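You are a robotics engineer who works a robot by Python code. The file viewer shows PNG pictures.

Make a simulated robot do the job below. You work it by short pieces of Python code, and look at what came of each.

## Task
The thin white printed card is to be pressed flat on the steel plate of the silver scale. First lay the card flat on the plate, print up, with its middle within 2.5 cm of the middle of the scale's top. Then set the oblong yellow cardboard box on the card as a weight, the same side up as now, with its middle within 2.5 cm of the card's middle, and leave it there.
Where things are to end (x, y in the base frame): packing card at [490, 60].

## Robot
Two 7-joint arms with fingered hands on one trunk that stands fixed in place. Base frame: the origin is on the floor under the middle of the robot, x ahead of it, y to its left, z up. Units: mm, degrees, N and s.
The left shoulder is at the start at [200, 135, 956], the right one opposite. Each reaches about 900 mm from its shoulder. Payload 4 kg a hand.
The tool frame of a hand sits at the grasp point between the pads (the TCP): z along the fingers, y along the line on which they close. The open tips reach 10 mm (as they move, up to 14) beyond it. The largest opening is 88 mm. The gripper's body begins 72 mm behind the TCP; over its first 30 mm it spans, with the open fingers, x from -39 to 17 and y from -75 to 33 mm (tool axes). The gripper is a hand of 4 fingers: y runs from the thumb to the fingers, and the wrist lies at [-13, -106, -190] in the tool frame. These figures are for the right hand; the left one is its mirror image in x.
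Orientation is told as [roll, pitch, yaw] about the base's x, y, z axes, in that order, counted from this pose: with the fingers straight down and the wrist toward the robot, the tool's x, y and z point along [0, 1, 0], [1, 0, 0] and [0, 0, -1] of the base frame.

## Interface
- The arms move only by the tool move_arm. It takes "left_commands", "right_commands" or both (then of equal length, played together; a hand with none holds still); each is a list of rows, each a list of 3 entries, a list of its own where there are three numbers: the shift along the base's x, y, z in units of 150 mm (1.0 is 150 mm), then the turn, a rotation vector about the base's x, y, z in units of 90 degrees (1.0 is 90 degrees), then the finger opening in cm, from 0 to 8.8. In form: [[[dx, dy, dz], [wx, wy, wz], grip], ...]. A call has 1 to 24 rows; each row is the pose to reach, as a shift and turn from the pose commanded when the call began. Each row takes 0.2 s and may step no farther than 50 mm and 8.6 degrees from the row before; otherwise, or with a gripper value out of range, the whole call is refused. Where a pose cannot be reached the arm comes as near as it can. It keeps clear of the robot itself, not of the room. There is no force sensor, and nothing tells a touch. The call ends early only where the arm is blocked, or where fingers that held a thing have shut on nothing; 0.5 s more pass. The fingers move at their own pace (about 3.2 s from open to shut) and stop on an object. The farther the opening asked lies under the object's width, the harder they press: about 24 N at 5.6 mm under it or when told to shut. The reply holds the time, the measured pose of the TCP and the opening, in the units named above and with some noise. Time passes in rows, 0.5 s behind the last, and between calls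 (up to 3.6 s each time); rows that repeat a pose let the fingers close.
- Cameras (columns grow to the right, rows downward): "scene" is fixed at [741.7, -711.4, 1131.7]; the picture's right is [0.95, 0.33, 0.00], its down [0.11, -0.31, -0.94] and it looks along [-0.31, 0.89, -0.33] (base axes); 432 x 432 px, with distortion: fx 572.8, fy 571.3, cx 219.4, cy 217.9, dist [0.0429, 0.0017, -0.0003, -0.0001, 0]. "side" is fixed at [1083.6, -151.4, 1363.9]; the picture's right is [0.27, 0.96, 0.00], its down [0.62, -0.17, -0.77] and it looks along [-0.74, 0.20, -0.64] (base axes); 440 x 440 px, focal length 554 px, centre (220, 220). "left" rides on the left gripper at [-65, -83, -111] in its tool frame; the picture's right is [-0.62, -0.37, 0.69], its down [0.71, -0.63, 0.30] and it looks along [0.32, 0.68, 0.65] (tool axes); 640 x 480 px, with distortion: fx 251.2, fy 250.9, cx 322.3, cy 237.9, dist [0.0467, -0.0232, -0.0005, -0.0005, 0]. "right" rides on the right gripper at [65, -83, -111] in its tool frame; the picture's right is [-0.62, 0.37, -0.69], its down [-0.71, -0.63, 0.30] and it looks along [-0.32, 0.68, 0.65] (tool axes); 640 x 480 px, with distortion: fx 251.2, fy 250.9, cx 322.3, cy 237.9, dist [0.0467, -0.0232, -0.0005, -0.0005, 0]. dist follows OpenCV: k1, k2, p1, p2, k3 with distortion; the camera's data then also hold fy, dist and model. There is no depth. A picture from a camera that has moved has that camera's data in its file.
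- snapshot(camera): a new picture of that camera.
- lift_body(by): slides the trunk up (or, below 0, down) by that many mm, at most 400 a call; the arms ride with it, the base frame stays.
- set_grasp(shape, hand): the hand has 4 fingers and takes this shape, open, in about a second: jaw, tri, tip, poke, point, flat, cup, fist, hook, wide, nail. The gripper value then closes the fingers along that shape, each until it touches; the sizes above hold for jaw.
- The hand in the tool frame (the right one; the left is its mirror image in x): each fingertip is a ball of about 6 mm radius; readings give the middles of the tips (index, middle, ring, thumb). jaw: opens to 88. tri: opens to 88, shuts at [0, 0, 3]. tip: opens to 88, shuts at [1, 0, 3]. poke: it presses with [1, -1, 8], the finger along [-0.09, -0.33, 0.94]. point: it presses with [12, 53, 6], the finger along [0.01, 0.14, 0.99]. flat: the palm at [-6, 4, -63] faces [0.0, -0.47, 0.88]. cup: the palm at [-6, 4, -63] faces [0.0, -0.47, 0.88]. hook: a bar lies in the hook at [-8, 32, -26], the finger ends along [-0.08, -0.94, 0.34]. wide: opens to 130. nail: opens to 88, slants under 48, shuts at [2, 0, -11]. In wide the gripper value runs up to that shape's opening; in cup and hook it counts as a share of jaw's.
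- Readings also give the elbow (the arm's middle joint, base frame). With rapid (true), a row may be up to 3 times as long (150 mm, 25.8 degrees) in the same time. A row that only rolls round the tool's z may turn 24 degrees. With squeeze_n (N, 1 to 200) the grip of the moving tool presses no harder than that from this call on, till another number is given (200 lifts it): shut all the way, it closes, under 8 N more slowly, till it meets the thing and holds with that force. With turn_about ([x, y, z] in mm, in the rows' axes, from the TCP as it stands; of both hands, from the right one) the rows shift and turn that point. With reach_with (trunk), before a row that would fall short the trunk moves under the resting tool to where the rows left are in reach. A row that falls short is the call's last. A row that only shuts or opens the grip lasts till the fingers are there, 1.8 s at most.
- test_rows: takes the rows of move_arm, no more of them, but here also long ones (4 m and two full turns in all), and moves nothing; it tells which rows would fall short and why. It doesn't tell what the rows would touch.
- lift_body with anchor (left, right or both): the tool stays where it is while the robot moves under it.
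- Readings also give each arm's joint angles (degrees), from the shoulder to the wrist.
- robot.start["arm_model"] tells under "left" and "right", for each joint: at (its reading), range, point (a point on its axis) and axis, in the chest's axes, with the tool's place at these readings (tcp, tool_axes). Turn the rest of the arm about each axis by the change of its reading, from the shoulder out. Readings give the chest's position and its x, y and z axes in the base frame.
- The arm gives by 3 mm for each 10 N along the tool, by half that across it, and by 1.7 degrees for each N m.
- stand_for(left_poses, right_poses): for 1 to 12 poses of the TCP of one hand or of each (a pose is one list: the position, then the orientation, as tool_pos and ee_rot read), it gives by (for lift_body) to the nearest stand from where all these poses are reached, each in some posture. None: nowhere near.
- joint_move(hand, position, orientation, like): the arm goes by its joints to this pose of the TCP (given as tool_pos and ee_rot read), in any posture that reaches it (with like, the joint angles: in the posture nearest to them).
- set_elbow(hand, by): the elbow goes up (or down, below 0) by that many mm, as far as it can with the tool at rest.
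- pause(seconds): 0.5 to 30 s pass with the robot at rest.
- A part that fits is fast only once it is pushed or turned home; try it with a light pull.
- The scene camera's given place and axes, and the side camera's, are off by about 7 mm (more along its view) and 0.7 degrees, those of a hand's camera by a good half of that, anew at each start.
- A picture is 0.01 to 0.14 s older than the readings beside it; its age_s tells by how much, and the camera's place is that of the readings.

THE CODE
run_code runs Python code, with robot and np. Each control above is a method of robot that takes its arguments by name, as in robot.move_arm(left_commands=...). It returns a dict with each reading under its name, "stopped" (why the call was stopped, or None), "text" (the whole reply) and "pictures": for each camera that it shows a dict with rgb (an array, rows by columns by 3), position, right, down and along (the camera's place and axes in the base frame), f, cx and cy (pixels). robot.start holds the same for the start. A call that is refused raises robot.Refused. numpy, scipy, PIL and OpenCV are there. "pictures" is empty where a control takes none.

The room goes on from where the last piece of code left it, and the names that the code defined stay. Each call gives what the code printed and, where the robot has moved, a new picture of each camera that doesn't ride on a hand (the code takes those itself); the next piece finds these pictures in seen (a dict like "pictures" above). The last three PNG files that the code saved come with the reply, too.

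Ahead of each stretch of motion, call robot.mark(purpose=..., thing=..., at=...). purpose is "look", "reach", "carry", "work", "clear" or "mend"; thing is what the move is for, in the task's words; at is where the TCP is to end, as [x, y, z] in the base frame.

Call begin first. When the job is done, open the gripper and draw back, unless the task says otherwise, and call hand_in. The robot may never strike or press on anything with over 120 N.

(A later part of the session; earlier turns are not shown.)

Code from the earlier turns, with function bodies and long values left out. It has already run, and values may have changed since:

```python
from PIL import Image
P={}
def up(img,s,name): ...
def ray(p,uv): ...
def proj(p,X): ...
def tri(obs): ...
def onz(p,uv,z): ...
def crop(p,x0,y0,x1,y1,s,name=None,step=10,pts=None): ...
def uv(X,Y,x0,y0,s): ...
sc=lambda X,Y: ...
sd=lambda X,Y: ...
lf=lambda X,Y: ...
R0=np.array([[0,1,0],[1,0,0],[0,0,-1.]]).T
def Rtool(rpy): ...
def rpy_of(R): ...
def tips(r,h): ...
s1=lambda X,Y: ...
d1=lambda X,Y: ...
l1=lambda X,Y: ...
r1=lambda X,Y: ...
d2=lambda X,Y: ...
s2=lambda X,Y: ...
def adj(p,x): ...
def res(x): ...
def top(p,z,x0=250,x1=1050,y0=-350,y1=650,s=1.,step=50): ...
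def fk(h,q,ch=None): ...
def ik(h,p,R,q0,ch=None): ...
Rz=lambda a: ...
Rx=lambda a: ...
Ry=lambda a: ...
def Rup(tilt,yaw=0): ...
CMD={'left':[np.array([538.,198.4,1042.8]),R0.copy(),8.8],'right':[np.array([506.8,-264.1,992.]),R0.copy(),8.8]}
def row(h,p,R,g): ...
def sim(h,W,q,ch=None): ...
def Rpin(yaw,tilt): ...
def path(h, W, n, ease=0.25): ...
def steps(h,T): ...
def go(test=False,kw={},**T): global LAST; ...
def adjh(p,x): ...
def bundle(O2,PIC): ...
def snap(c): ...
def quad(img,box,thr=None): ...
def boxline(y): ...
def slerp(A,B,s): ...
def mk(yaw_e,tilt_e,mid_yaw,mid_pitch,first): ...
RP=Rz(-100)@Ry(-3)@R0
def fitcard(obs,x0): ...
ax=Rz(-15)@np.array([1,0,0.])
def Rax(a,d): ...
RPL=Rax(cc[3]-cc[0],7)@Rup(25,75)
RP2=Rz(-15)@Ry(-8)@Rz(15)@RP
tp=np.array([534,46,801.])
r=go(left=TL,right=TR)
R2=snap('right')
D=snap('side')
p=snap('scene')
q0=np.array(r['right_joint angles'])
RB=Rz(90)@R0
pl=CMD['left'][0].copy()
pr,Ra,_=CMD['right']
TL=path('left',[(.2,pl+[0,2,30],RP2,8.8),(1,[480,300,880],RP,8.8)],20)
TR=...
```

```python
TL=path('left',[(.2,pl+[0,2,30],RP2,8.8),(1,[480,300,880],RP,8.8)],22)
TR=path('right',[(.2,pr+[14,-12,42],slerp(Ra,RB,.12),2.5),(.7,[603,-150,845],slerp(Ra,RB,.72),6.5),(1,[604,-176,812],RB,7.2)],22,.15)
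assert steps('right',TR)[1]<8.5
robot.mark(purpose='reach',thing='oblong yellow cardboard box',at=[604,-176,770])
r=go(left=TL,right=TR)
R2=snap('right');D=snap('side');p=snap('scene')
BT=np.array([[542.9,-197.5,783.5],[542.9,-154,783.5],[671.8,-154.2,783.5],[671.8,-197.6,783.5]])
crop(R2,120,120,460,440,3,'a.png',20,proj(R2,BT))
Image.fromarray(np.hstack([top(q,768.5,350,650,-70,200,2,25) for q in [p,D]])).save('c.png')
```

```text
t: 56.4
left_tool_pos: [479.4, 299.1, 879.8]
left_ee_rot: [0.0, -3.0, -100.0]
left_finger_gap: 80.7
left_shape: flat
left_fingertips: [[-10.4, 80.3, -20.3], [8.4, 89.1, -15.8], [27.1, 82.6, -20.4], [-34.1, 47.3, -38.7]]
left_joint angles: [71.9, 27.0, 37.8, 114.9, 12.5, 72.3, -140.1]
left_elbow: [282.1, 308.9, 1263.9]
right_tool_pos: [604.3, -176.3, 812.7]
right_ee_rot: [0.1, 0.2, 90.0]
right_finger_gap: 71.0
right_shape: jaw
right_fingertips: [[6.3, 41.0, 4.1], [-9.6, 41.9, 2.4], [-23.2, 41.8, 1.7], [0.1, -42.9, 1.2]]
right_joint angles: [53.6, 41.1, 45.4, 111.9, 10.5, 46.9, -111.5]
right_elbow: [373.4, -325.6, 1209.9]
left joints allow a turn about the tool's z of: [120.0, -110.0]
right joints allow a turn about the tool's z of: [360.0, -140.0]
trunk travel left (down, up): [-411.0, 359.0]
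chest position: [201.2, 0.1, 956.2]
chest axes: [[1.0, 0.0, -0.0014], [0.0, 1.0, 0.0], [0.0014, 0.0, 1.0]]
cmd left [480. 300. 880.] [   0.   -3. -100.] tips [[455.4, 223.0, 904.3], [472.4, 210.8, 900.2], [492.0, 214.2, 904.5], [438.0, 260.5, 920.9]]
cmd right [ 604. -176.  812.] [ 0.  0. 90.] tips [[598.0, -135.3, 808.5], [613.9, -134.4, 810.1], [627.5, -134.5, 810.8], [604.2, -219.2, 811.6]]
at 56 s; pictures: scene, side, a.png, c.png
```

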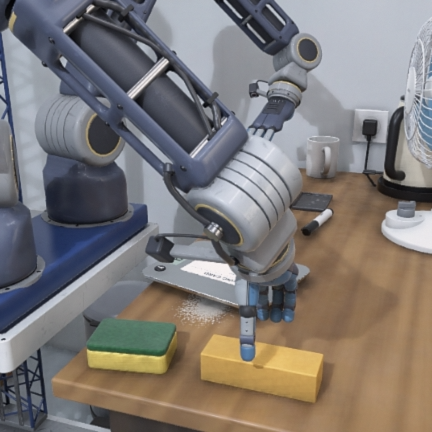

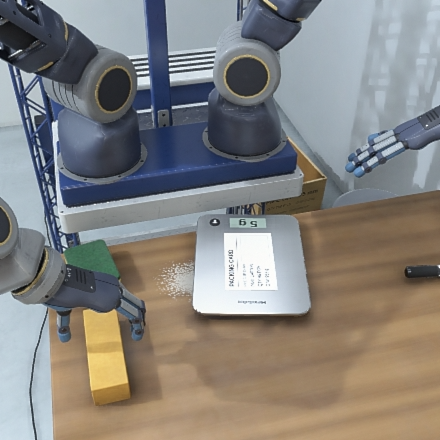

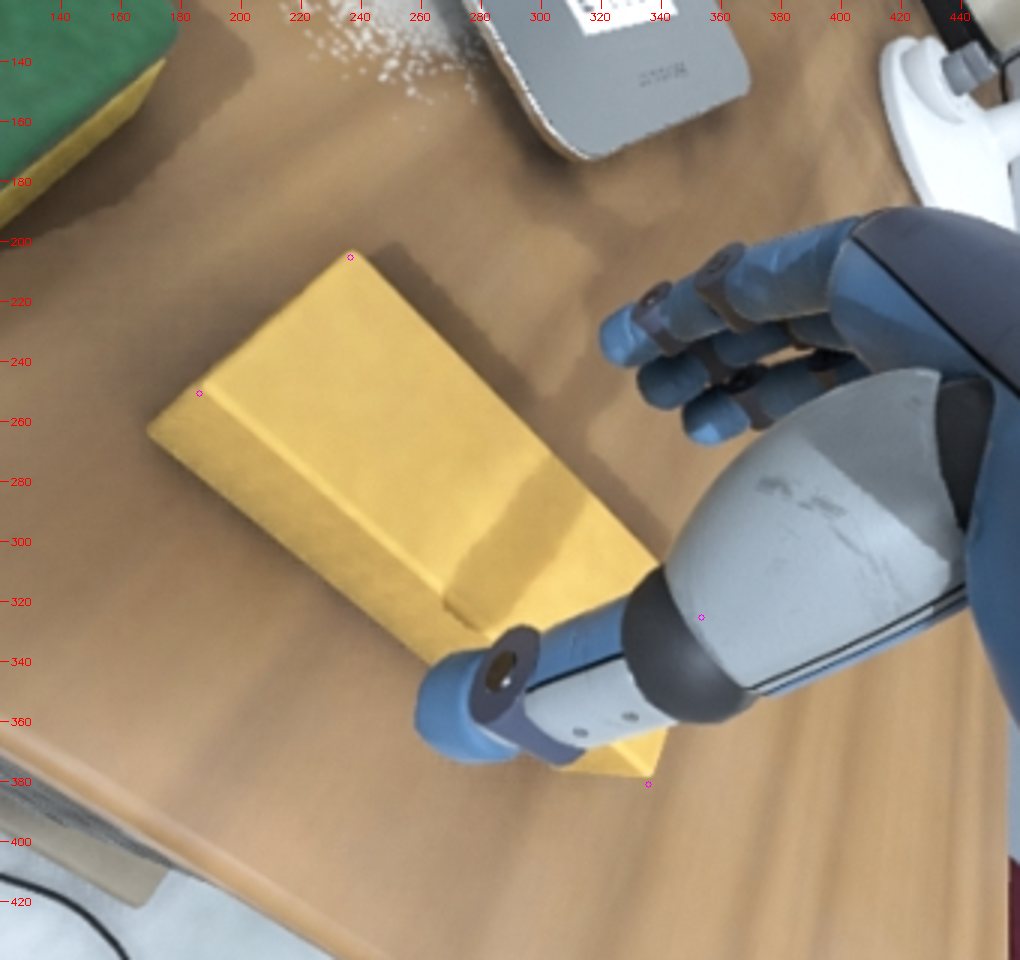

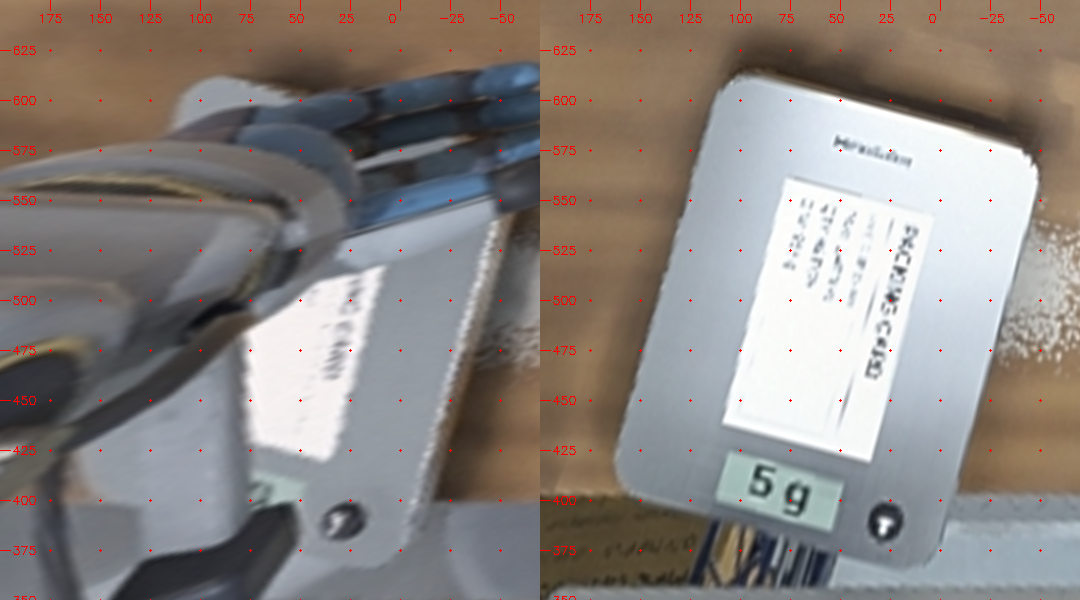

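```python
robot.mark(purpose='reach',thing='oblong yellow cardboard box',at=[603,-175,771])
T=path('right',[(1,[603,-175,771],RB,6.0)],7)
T+=[(T[-1][0],RB,3.0)]
r=go(right=T,kw=dict(squeeze_n=14))
R2=snap('right');p=snap('scene')
crop(R2,120,120,460,440,3,'a.png',20,proj(R2,BT))
crop(p,180,280,340,420,6,'b.png',20,proj(p,BT))
```

```text
t: 59.3
left_tool_pos: [479.6, 299.0, 879.9]
left_ee_rot: [0.0, -3.0, -100.0]
left_finger_gap: 80.7
left_shape: flat
left_fingertips: [[-10.4, 80.3, -20.3], [8.4, 89.1, -15.8], [27.1, 82.6, -20.4], [-34.1, 47.3, -38.7]]
left_joint angles: [71.9, 27.0, 37.8, 114.9, 12.5, 72.4, -140.1]
left_elbow: [282.1, 308.9, 1263.9]
right_tool_pos: [602.9, -176.4, 771.9]
right_ee_rot: [0.1, 0.2, 90.0]
right_finger_gap: 38.5
right_shape: jaw
right_fingertips: [[4.7, 26.2, 3.0], [-9.0, 26.1, 3.8], [-23.0, 26.7, 0.5], [1.4, -26.2, 2.8]]
right_joint angles: [51.9, 46.0, 43.2, 112.7, 8.5, 41.9, -112.7]
right_elbow: [389.5, -337.0, 1189.5]
right joints allow a turn about the tool's z of: [360.0, -140.0]
trunk travel left (down, up): [-411.0, 359.0]
chest position: [201.2, 0.1, 956.2]
chest axes: [[1.0, 0.0, -0.0014], [0.0, 1.0, 0.0], [0.0014, 0.0, 1.0]]
cmd right [ 603. -175.  771.] [ 0.  0. 90.] tips [[598.2, -150.2, 768.8], [611.9, -150.3, 768.0], [625.9, -149.7, 771.3], [601.5, -202.6, 769.2]]
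at 59 s; pictures: scene, side, a.png, b.png
```

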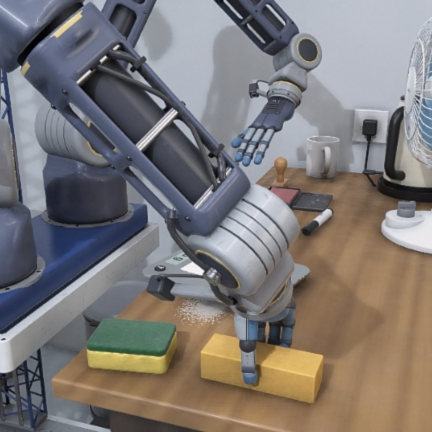

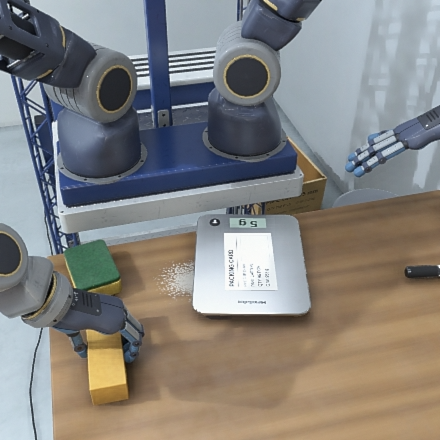

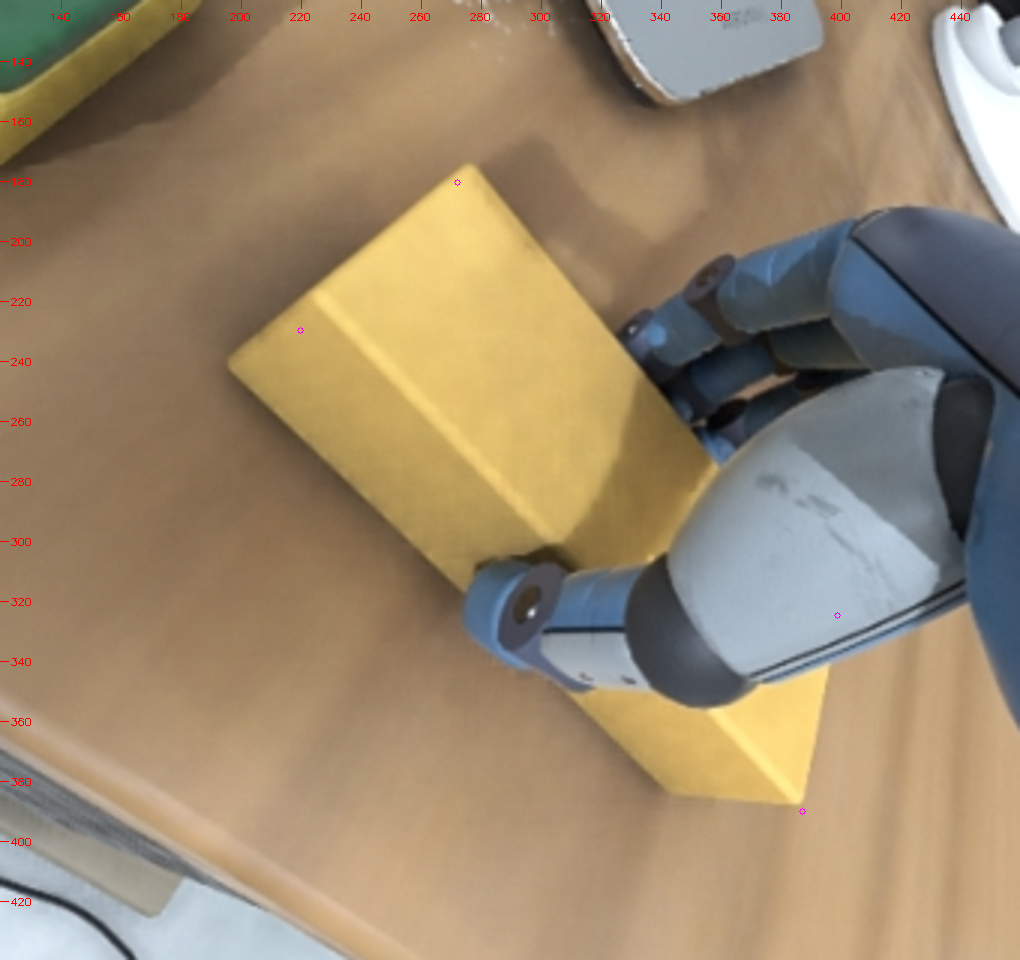

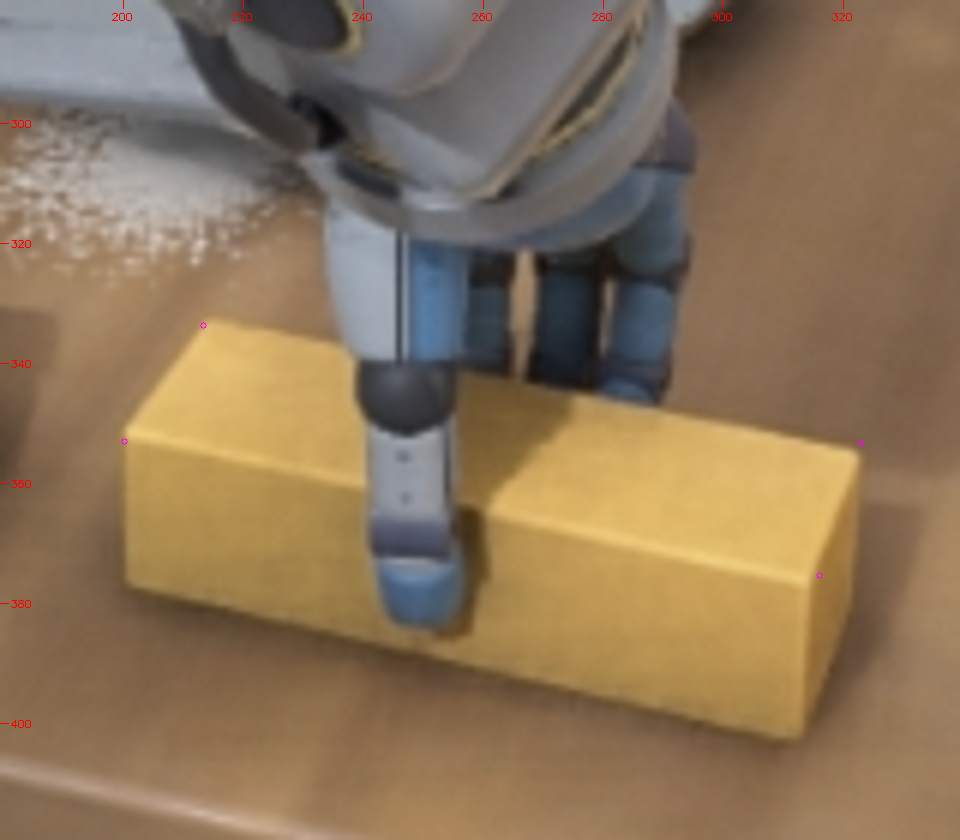

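```python
RB2=Rz(78.5)@R0
T=path('right',[(.22,[600,-168,820],RB,3.0),(.75,[503,28,830],Rz(80)@R0,3.0),(1,[487,57.5,802],RB2,3.0)],20,.2)
go(True,right=T)
robot.mark(purpose='carry',thing='oblong yellow cardboard box',at=[487,57.5,789])
r=go(right=T)
R2=snap('right');p=snap('scene');D=snap('side');L2=snap('left')
BG=np.array([490.3,56.5,814.5])+np.array([[64.4,21.7,0],[64.4,-21.7,0],[-64.4,-21.7,0],[-64.4,21.7,0]])@Rz(-14.4).T
BG=np.vstack([BG,BG-[0,0,33.5]])
crop(R2,120,120,460,440,3,'a.png',20,proj(R2,BG))
crop(p,140,190,320,320,6,'b.png',20,proj(p,BG))
crop(D,170,180,330,330,6,'c.png',20,proj(D,BG))
```

```text
{'right': array([33.8,  1.6])}
every row is in reach
right fingertips at the last pose, as now bent (base frame): [[487.0, 84.0, 800.0], [501.0, 81.0, 800.0], [515.0, 79.0, 803.0], [481.0, 32.0, 800.0]]
t: 63.7
left_tool_pos: [479.6, 299.2, 879.9]
left_ee_rot: [0.0, -3.0, -100.0]
left_finger_gap: 80.7
left_shape: flat
left_fingertips: [[-10.4, 80.3, -20.3], [8.4, 89.1, -15.8], [27.1, 82.6, -20.4], [-34.1, 47.3, -38.7]]
left_joint angles: [71.9, 26.9, 37.8, 114.9, 12.5, 72.5, -140.1]
left_elbow: [282.1, 308.9, 1263.9]
right_tool_pos: [487.8, 57.4, 802.7]
right_ee_rot: [0.1, -0.1, 78.5]
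right_finger_gap: 37.5
right_shape: jaw
right_fingertips: [[4.7, 26.2, 3.0], [-8.5, 26.1, 3.0], [-22.4, 24.6, -0.3], [0.0, -25.5, 1.6]]
right_joint angles: [36.9, 35.8, 63.8, 142.1, 35.3, 1.1, -97.3]
right_elbow: [397.1, -245.0, 1236.6]
right joints allow a turn about the tool's z of: [10.0, -210.0]
trunk travel left (down, up): [-411.0, 359.0]
chest position: [201.7, 0.2, 955.7]
chest axes: [[1.0, 0.0, -0.0013], [0.0, 1.0, -0.0002], [0.0013, 0.0002, 1.0]]
cmd right [487.   57.5 802. ] [ 0.   0.  78.5] tips [[488.4, 84.0, 799.8], [501.3, 81.3, 799.7], [514.7, 77.0, 803.0], [482.7, 32.4, 801.1]]
at 64 s; pictures: scene, side, a.png, b.png, c.png
```

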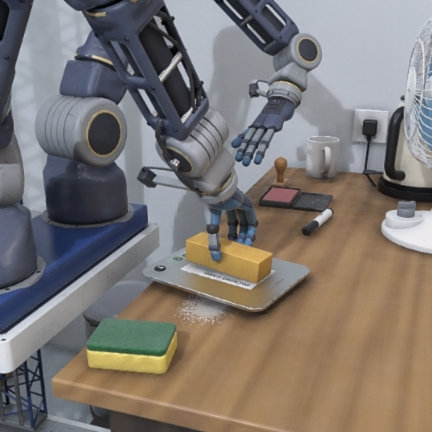

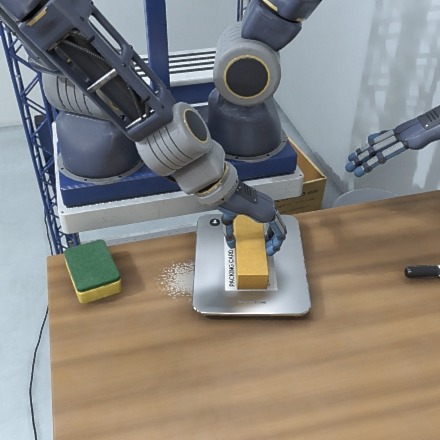

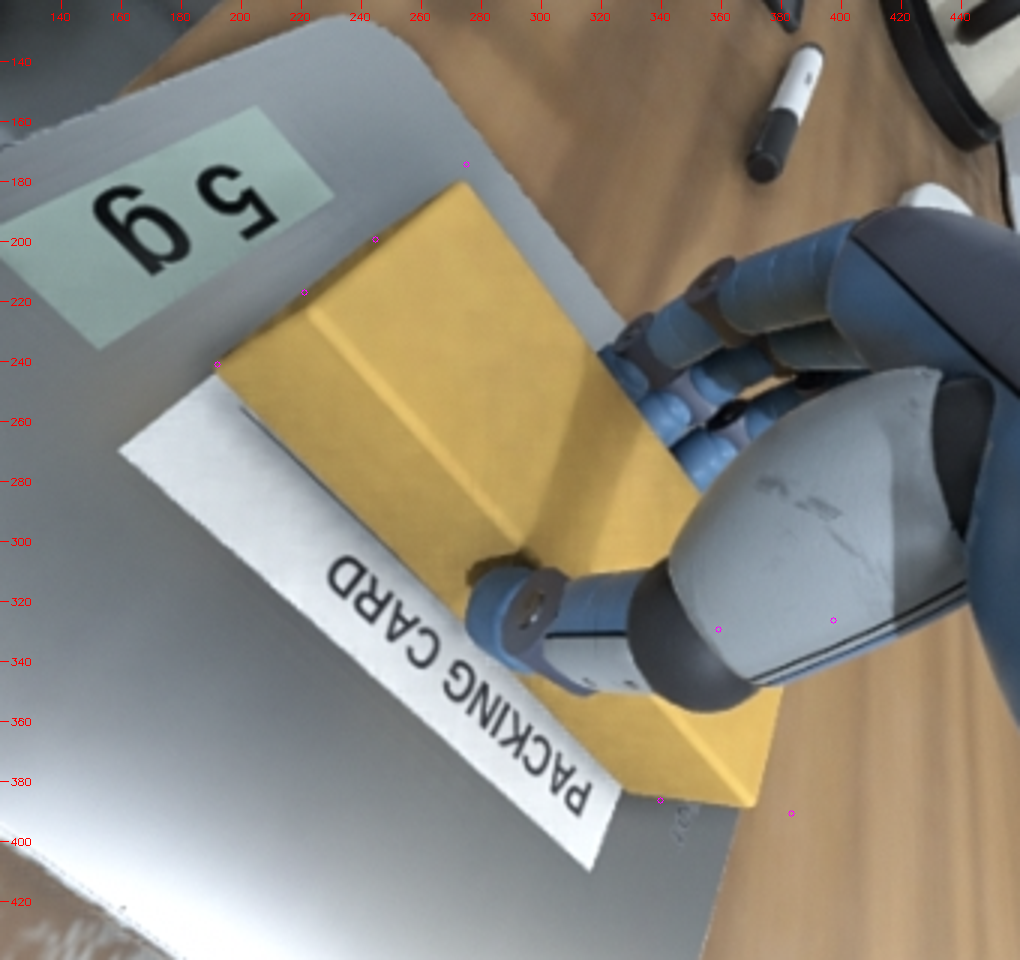

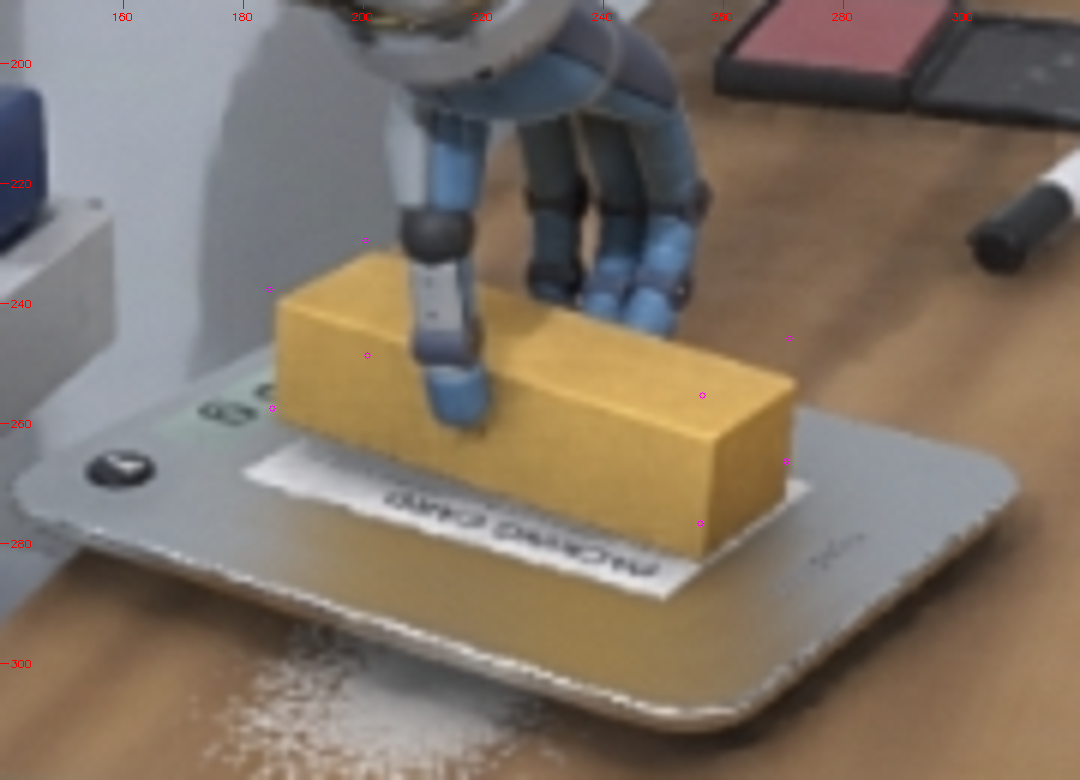

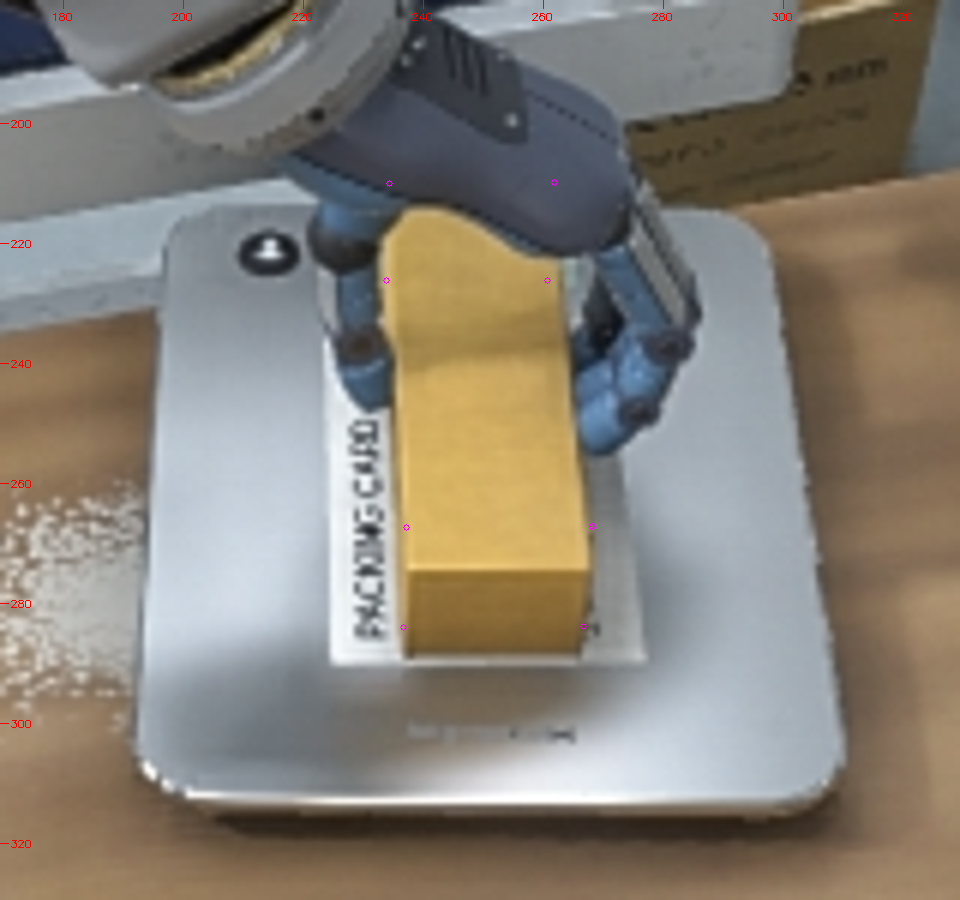

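```python
pd=np.array([486,57.5,794.])
robot.mark(purpose='carry',thing='oblong yellow cardboard box',at=list(map(float,pd)))
r=go(right=path('right',[(1,pd,RB2,3.0)],4))
R2=snap('right');crop(R2,90,120,460,440,2,'a.png',20)
robot.mark(purpose='clear',thing='oblong yellow cardboard box',at=[520,-90,920])
T=[(pd,RB2,6.6)]
CMD['right'][2]=6.6
T+=path('right',[(.4,pd+[1,-1,55],RB2,6.6),(1,[520,-90,920],RB2,6.6)],13)
r=go(right=T)
p=snap('scene');D=snap('side')
BG2=BG-[0,0,12.3]
crop(p,140,190,320,320,6,'b.png',20,proj(p,BG2))
crop(D,170,180,330,330,6,'c.png',20,proj(D,BG2))
```

```text
t: 64.7
left_tool_pos: [479.6, 299.2, 879.9]
left_ee_rot: [0.0, -3.0, -100.0]
left_finger_gap: 80.7
left_shape: flat
left_fingertips: [[-10.4, 80.3, -20.3], [8.4, 89.1, -15.8], [27.1, 82.6, -20.4], [-34.1, 47.3, -38.7]]
left_joint angles: [71.9, 27.0, 37.8, 114.9, 12.5, 72.4, -140.1]
left_elbow: [282.1, 308.9, 1263.9]
right_tool_pos: [486.8, 57.4, 797.7]
right_ee_rot: [0.0, -0.2, 78.5]
right_finger_gap: 37.6
right_shape: jaw
right_fingertips: [[5.4, 25.4, 3.3], [-8.5, 26.1, 3.0], [-22.4, 24.6, -0.3], [0.0, -25.5, 1.6]]
right_joint angles: [36.6, 37.3, 63.4, 142.5, 34.6, -0.5, -97.7]
right_elbow: [406.3, -245.8, 1228.5]
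right joints allow a turn about the tool's z of: [10.0, -210.0]
trunk travel left (down, up): [-411.0, 359.0]
chest position: [201.6, 0.2, 955.8]
chest axes: [[1.0, 0.0, -0.0012], [0.0, 1.0, -0.0002], [0.0012, 0.0002, 1.0]]
cmd right [486.   57.5 794. ] [ 0.   0.  78.5] tips [[486.6, 83.4, 794.5], [500.3, 81.3, 794.8], [513.7, 77.0, 798.1], [481.7, 32.4, 796.0]]
t: 68.5
left_tool_pos: [479.6, 299.1, 879.9]
left_ee_rot: [0.0, -3.0, -100.0]
left_finger_gap: 80.7
left_shape: flat
left_fingertips: [[-10.4, 80.3, -20.3], [8.4, 89.1, -15.8], [27.1, 82.6, -20.4], [-34.1, 47.3, -38.7]]
left_joint angles: [71.9, 27.0, 37.8, 114.9, 12.5, 72.4, -140.0]
left_elbow: [280.8, 310.9, 1261.9]
right_tool_pos: [520.8, -89.1, 920.6]
right_ee_rot: [0.2, -0.1, 78.5]
right_finger_gap: 68.2
right_shape: jaw
right_fingertips: [[4.7, 39.2, 4.2], [-10.3, 39.0, 3.5], [-22.5, 38.6, 0.2], [-0.3, -39.9, 3.1]]
right_joint angles: [80.3, 15.2, 77.0, 130.8, 31.8, 45.4, -105.4]
right_elbow: [252.5, -229.2, 1302.9]
right joints allow a turn about the tool's z of: [40.0, -170.0]
trunk travel left (down, up): [-411.0, 359.0]
chest position: [201.0, 0.4, 955.6]
chest axes: [[1.0, 0.0, -0.0012], [0.0, 1.0, -0.0002], [0.0012, 0.0002, 1.0]]
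cmd right [520. -90. 920.] [ 0.   0.  78.5] tips [[524.0, -49.7, 916.5], [538.7, -52.9, 917.1], [550.5, -55.8, 920.4], [513.1, -128.3, 917.4]]
at 69 s; pictures: scene, side, a.png, b.png, c.png
```

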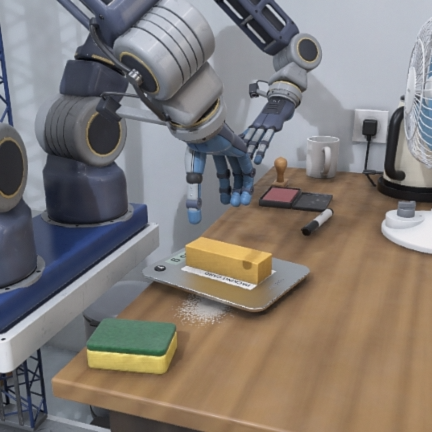

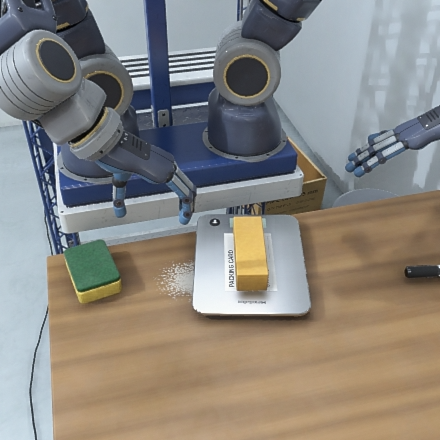

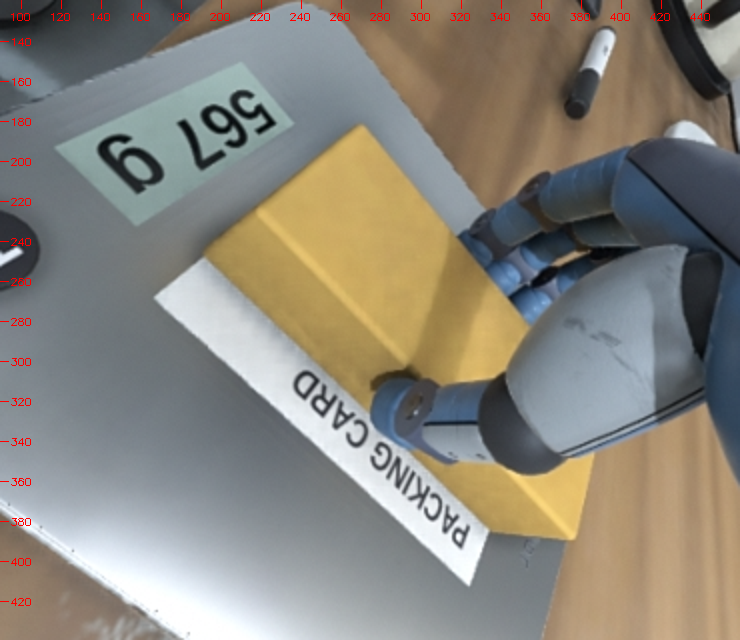

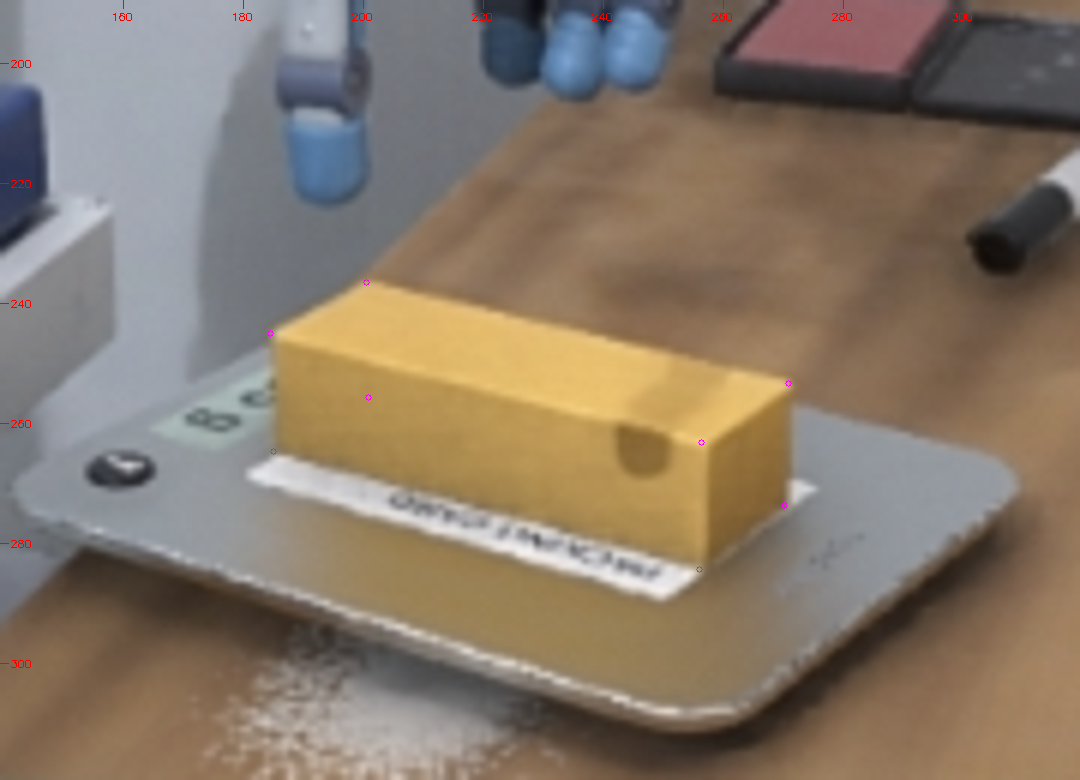

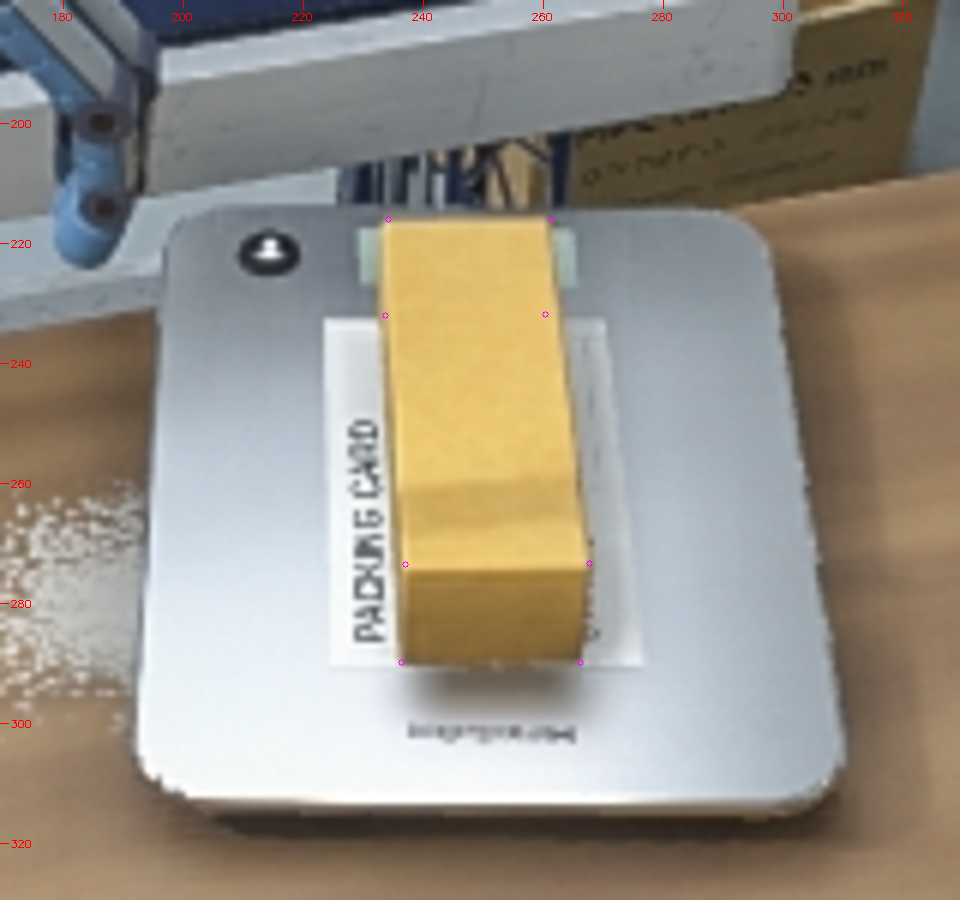

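```python
print('card',np.mean([onz(D,uv(a,b,170,180,6),768.7) for a,b in [(323,318),(605,318),(644,666),(330,667)]],0))
print('box',np.mean([onz(D,uv(a,b,170,180,6),802.2) for a,b in [(384,218),(547,217),(588,569),(401,570)]],0))
Image.fromarray(np.vstack([np.hstack([P['scene']['rgb'],p['rgb']]),np.hstack([P['side']['rgb'][:,4:436],D['rgb'][:,4:436]])])).save('a.png')
up(snap('right')['rgb'],1.5,'b.png')
```

```text
card [491.5  55.5 768.7]
box [490.6  55.5 802.2]
at 69 s; pictures: a.png, b.png
```

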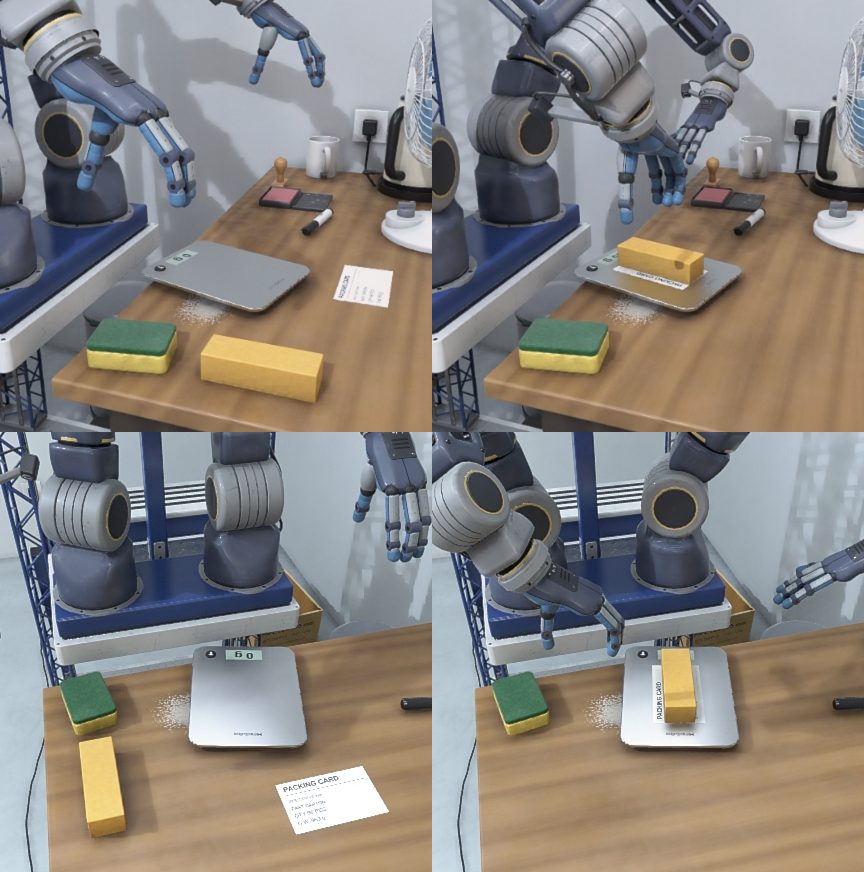

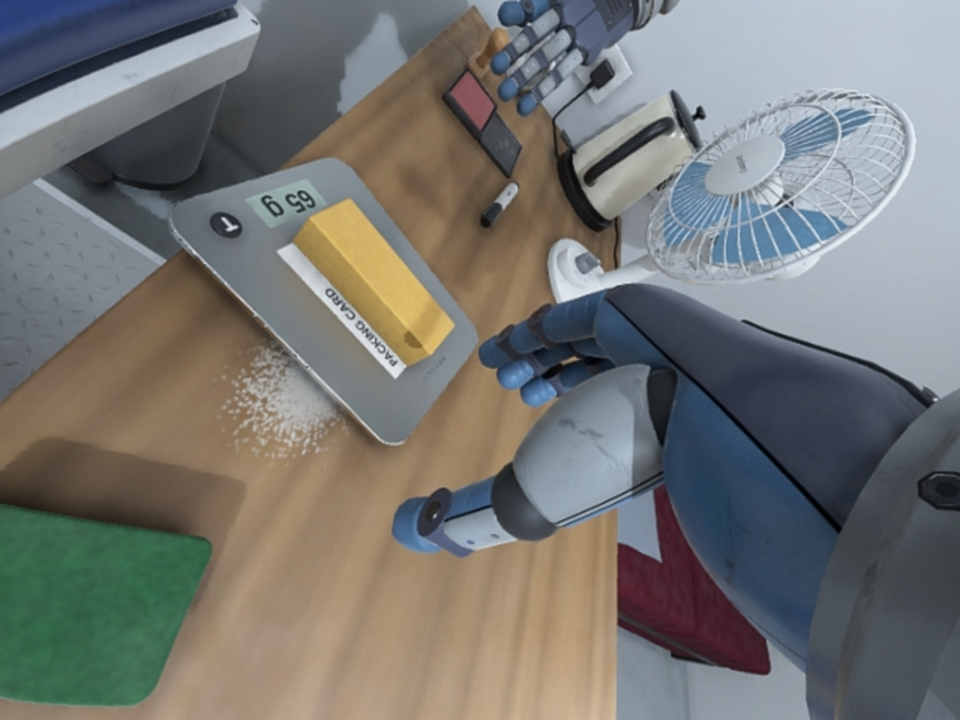

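Request:
hand_in()

```text
Handed in.
```

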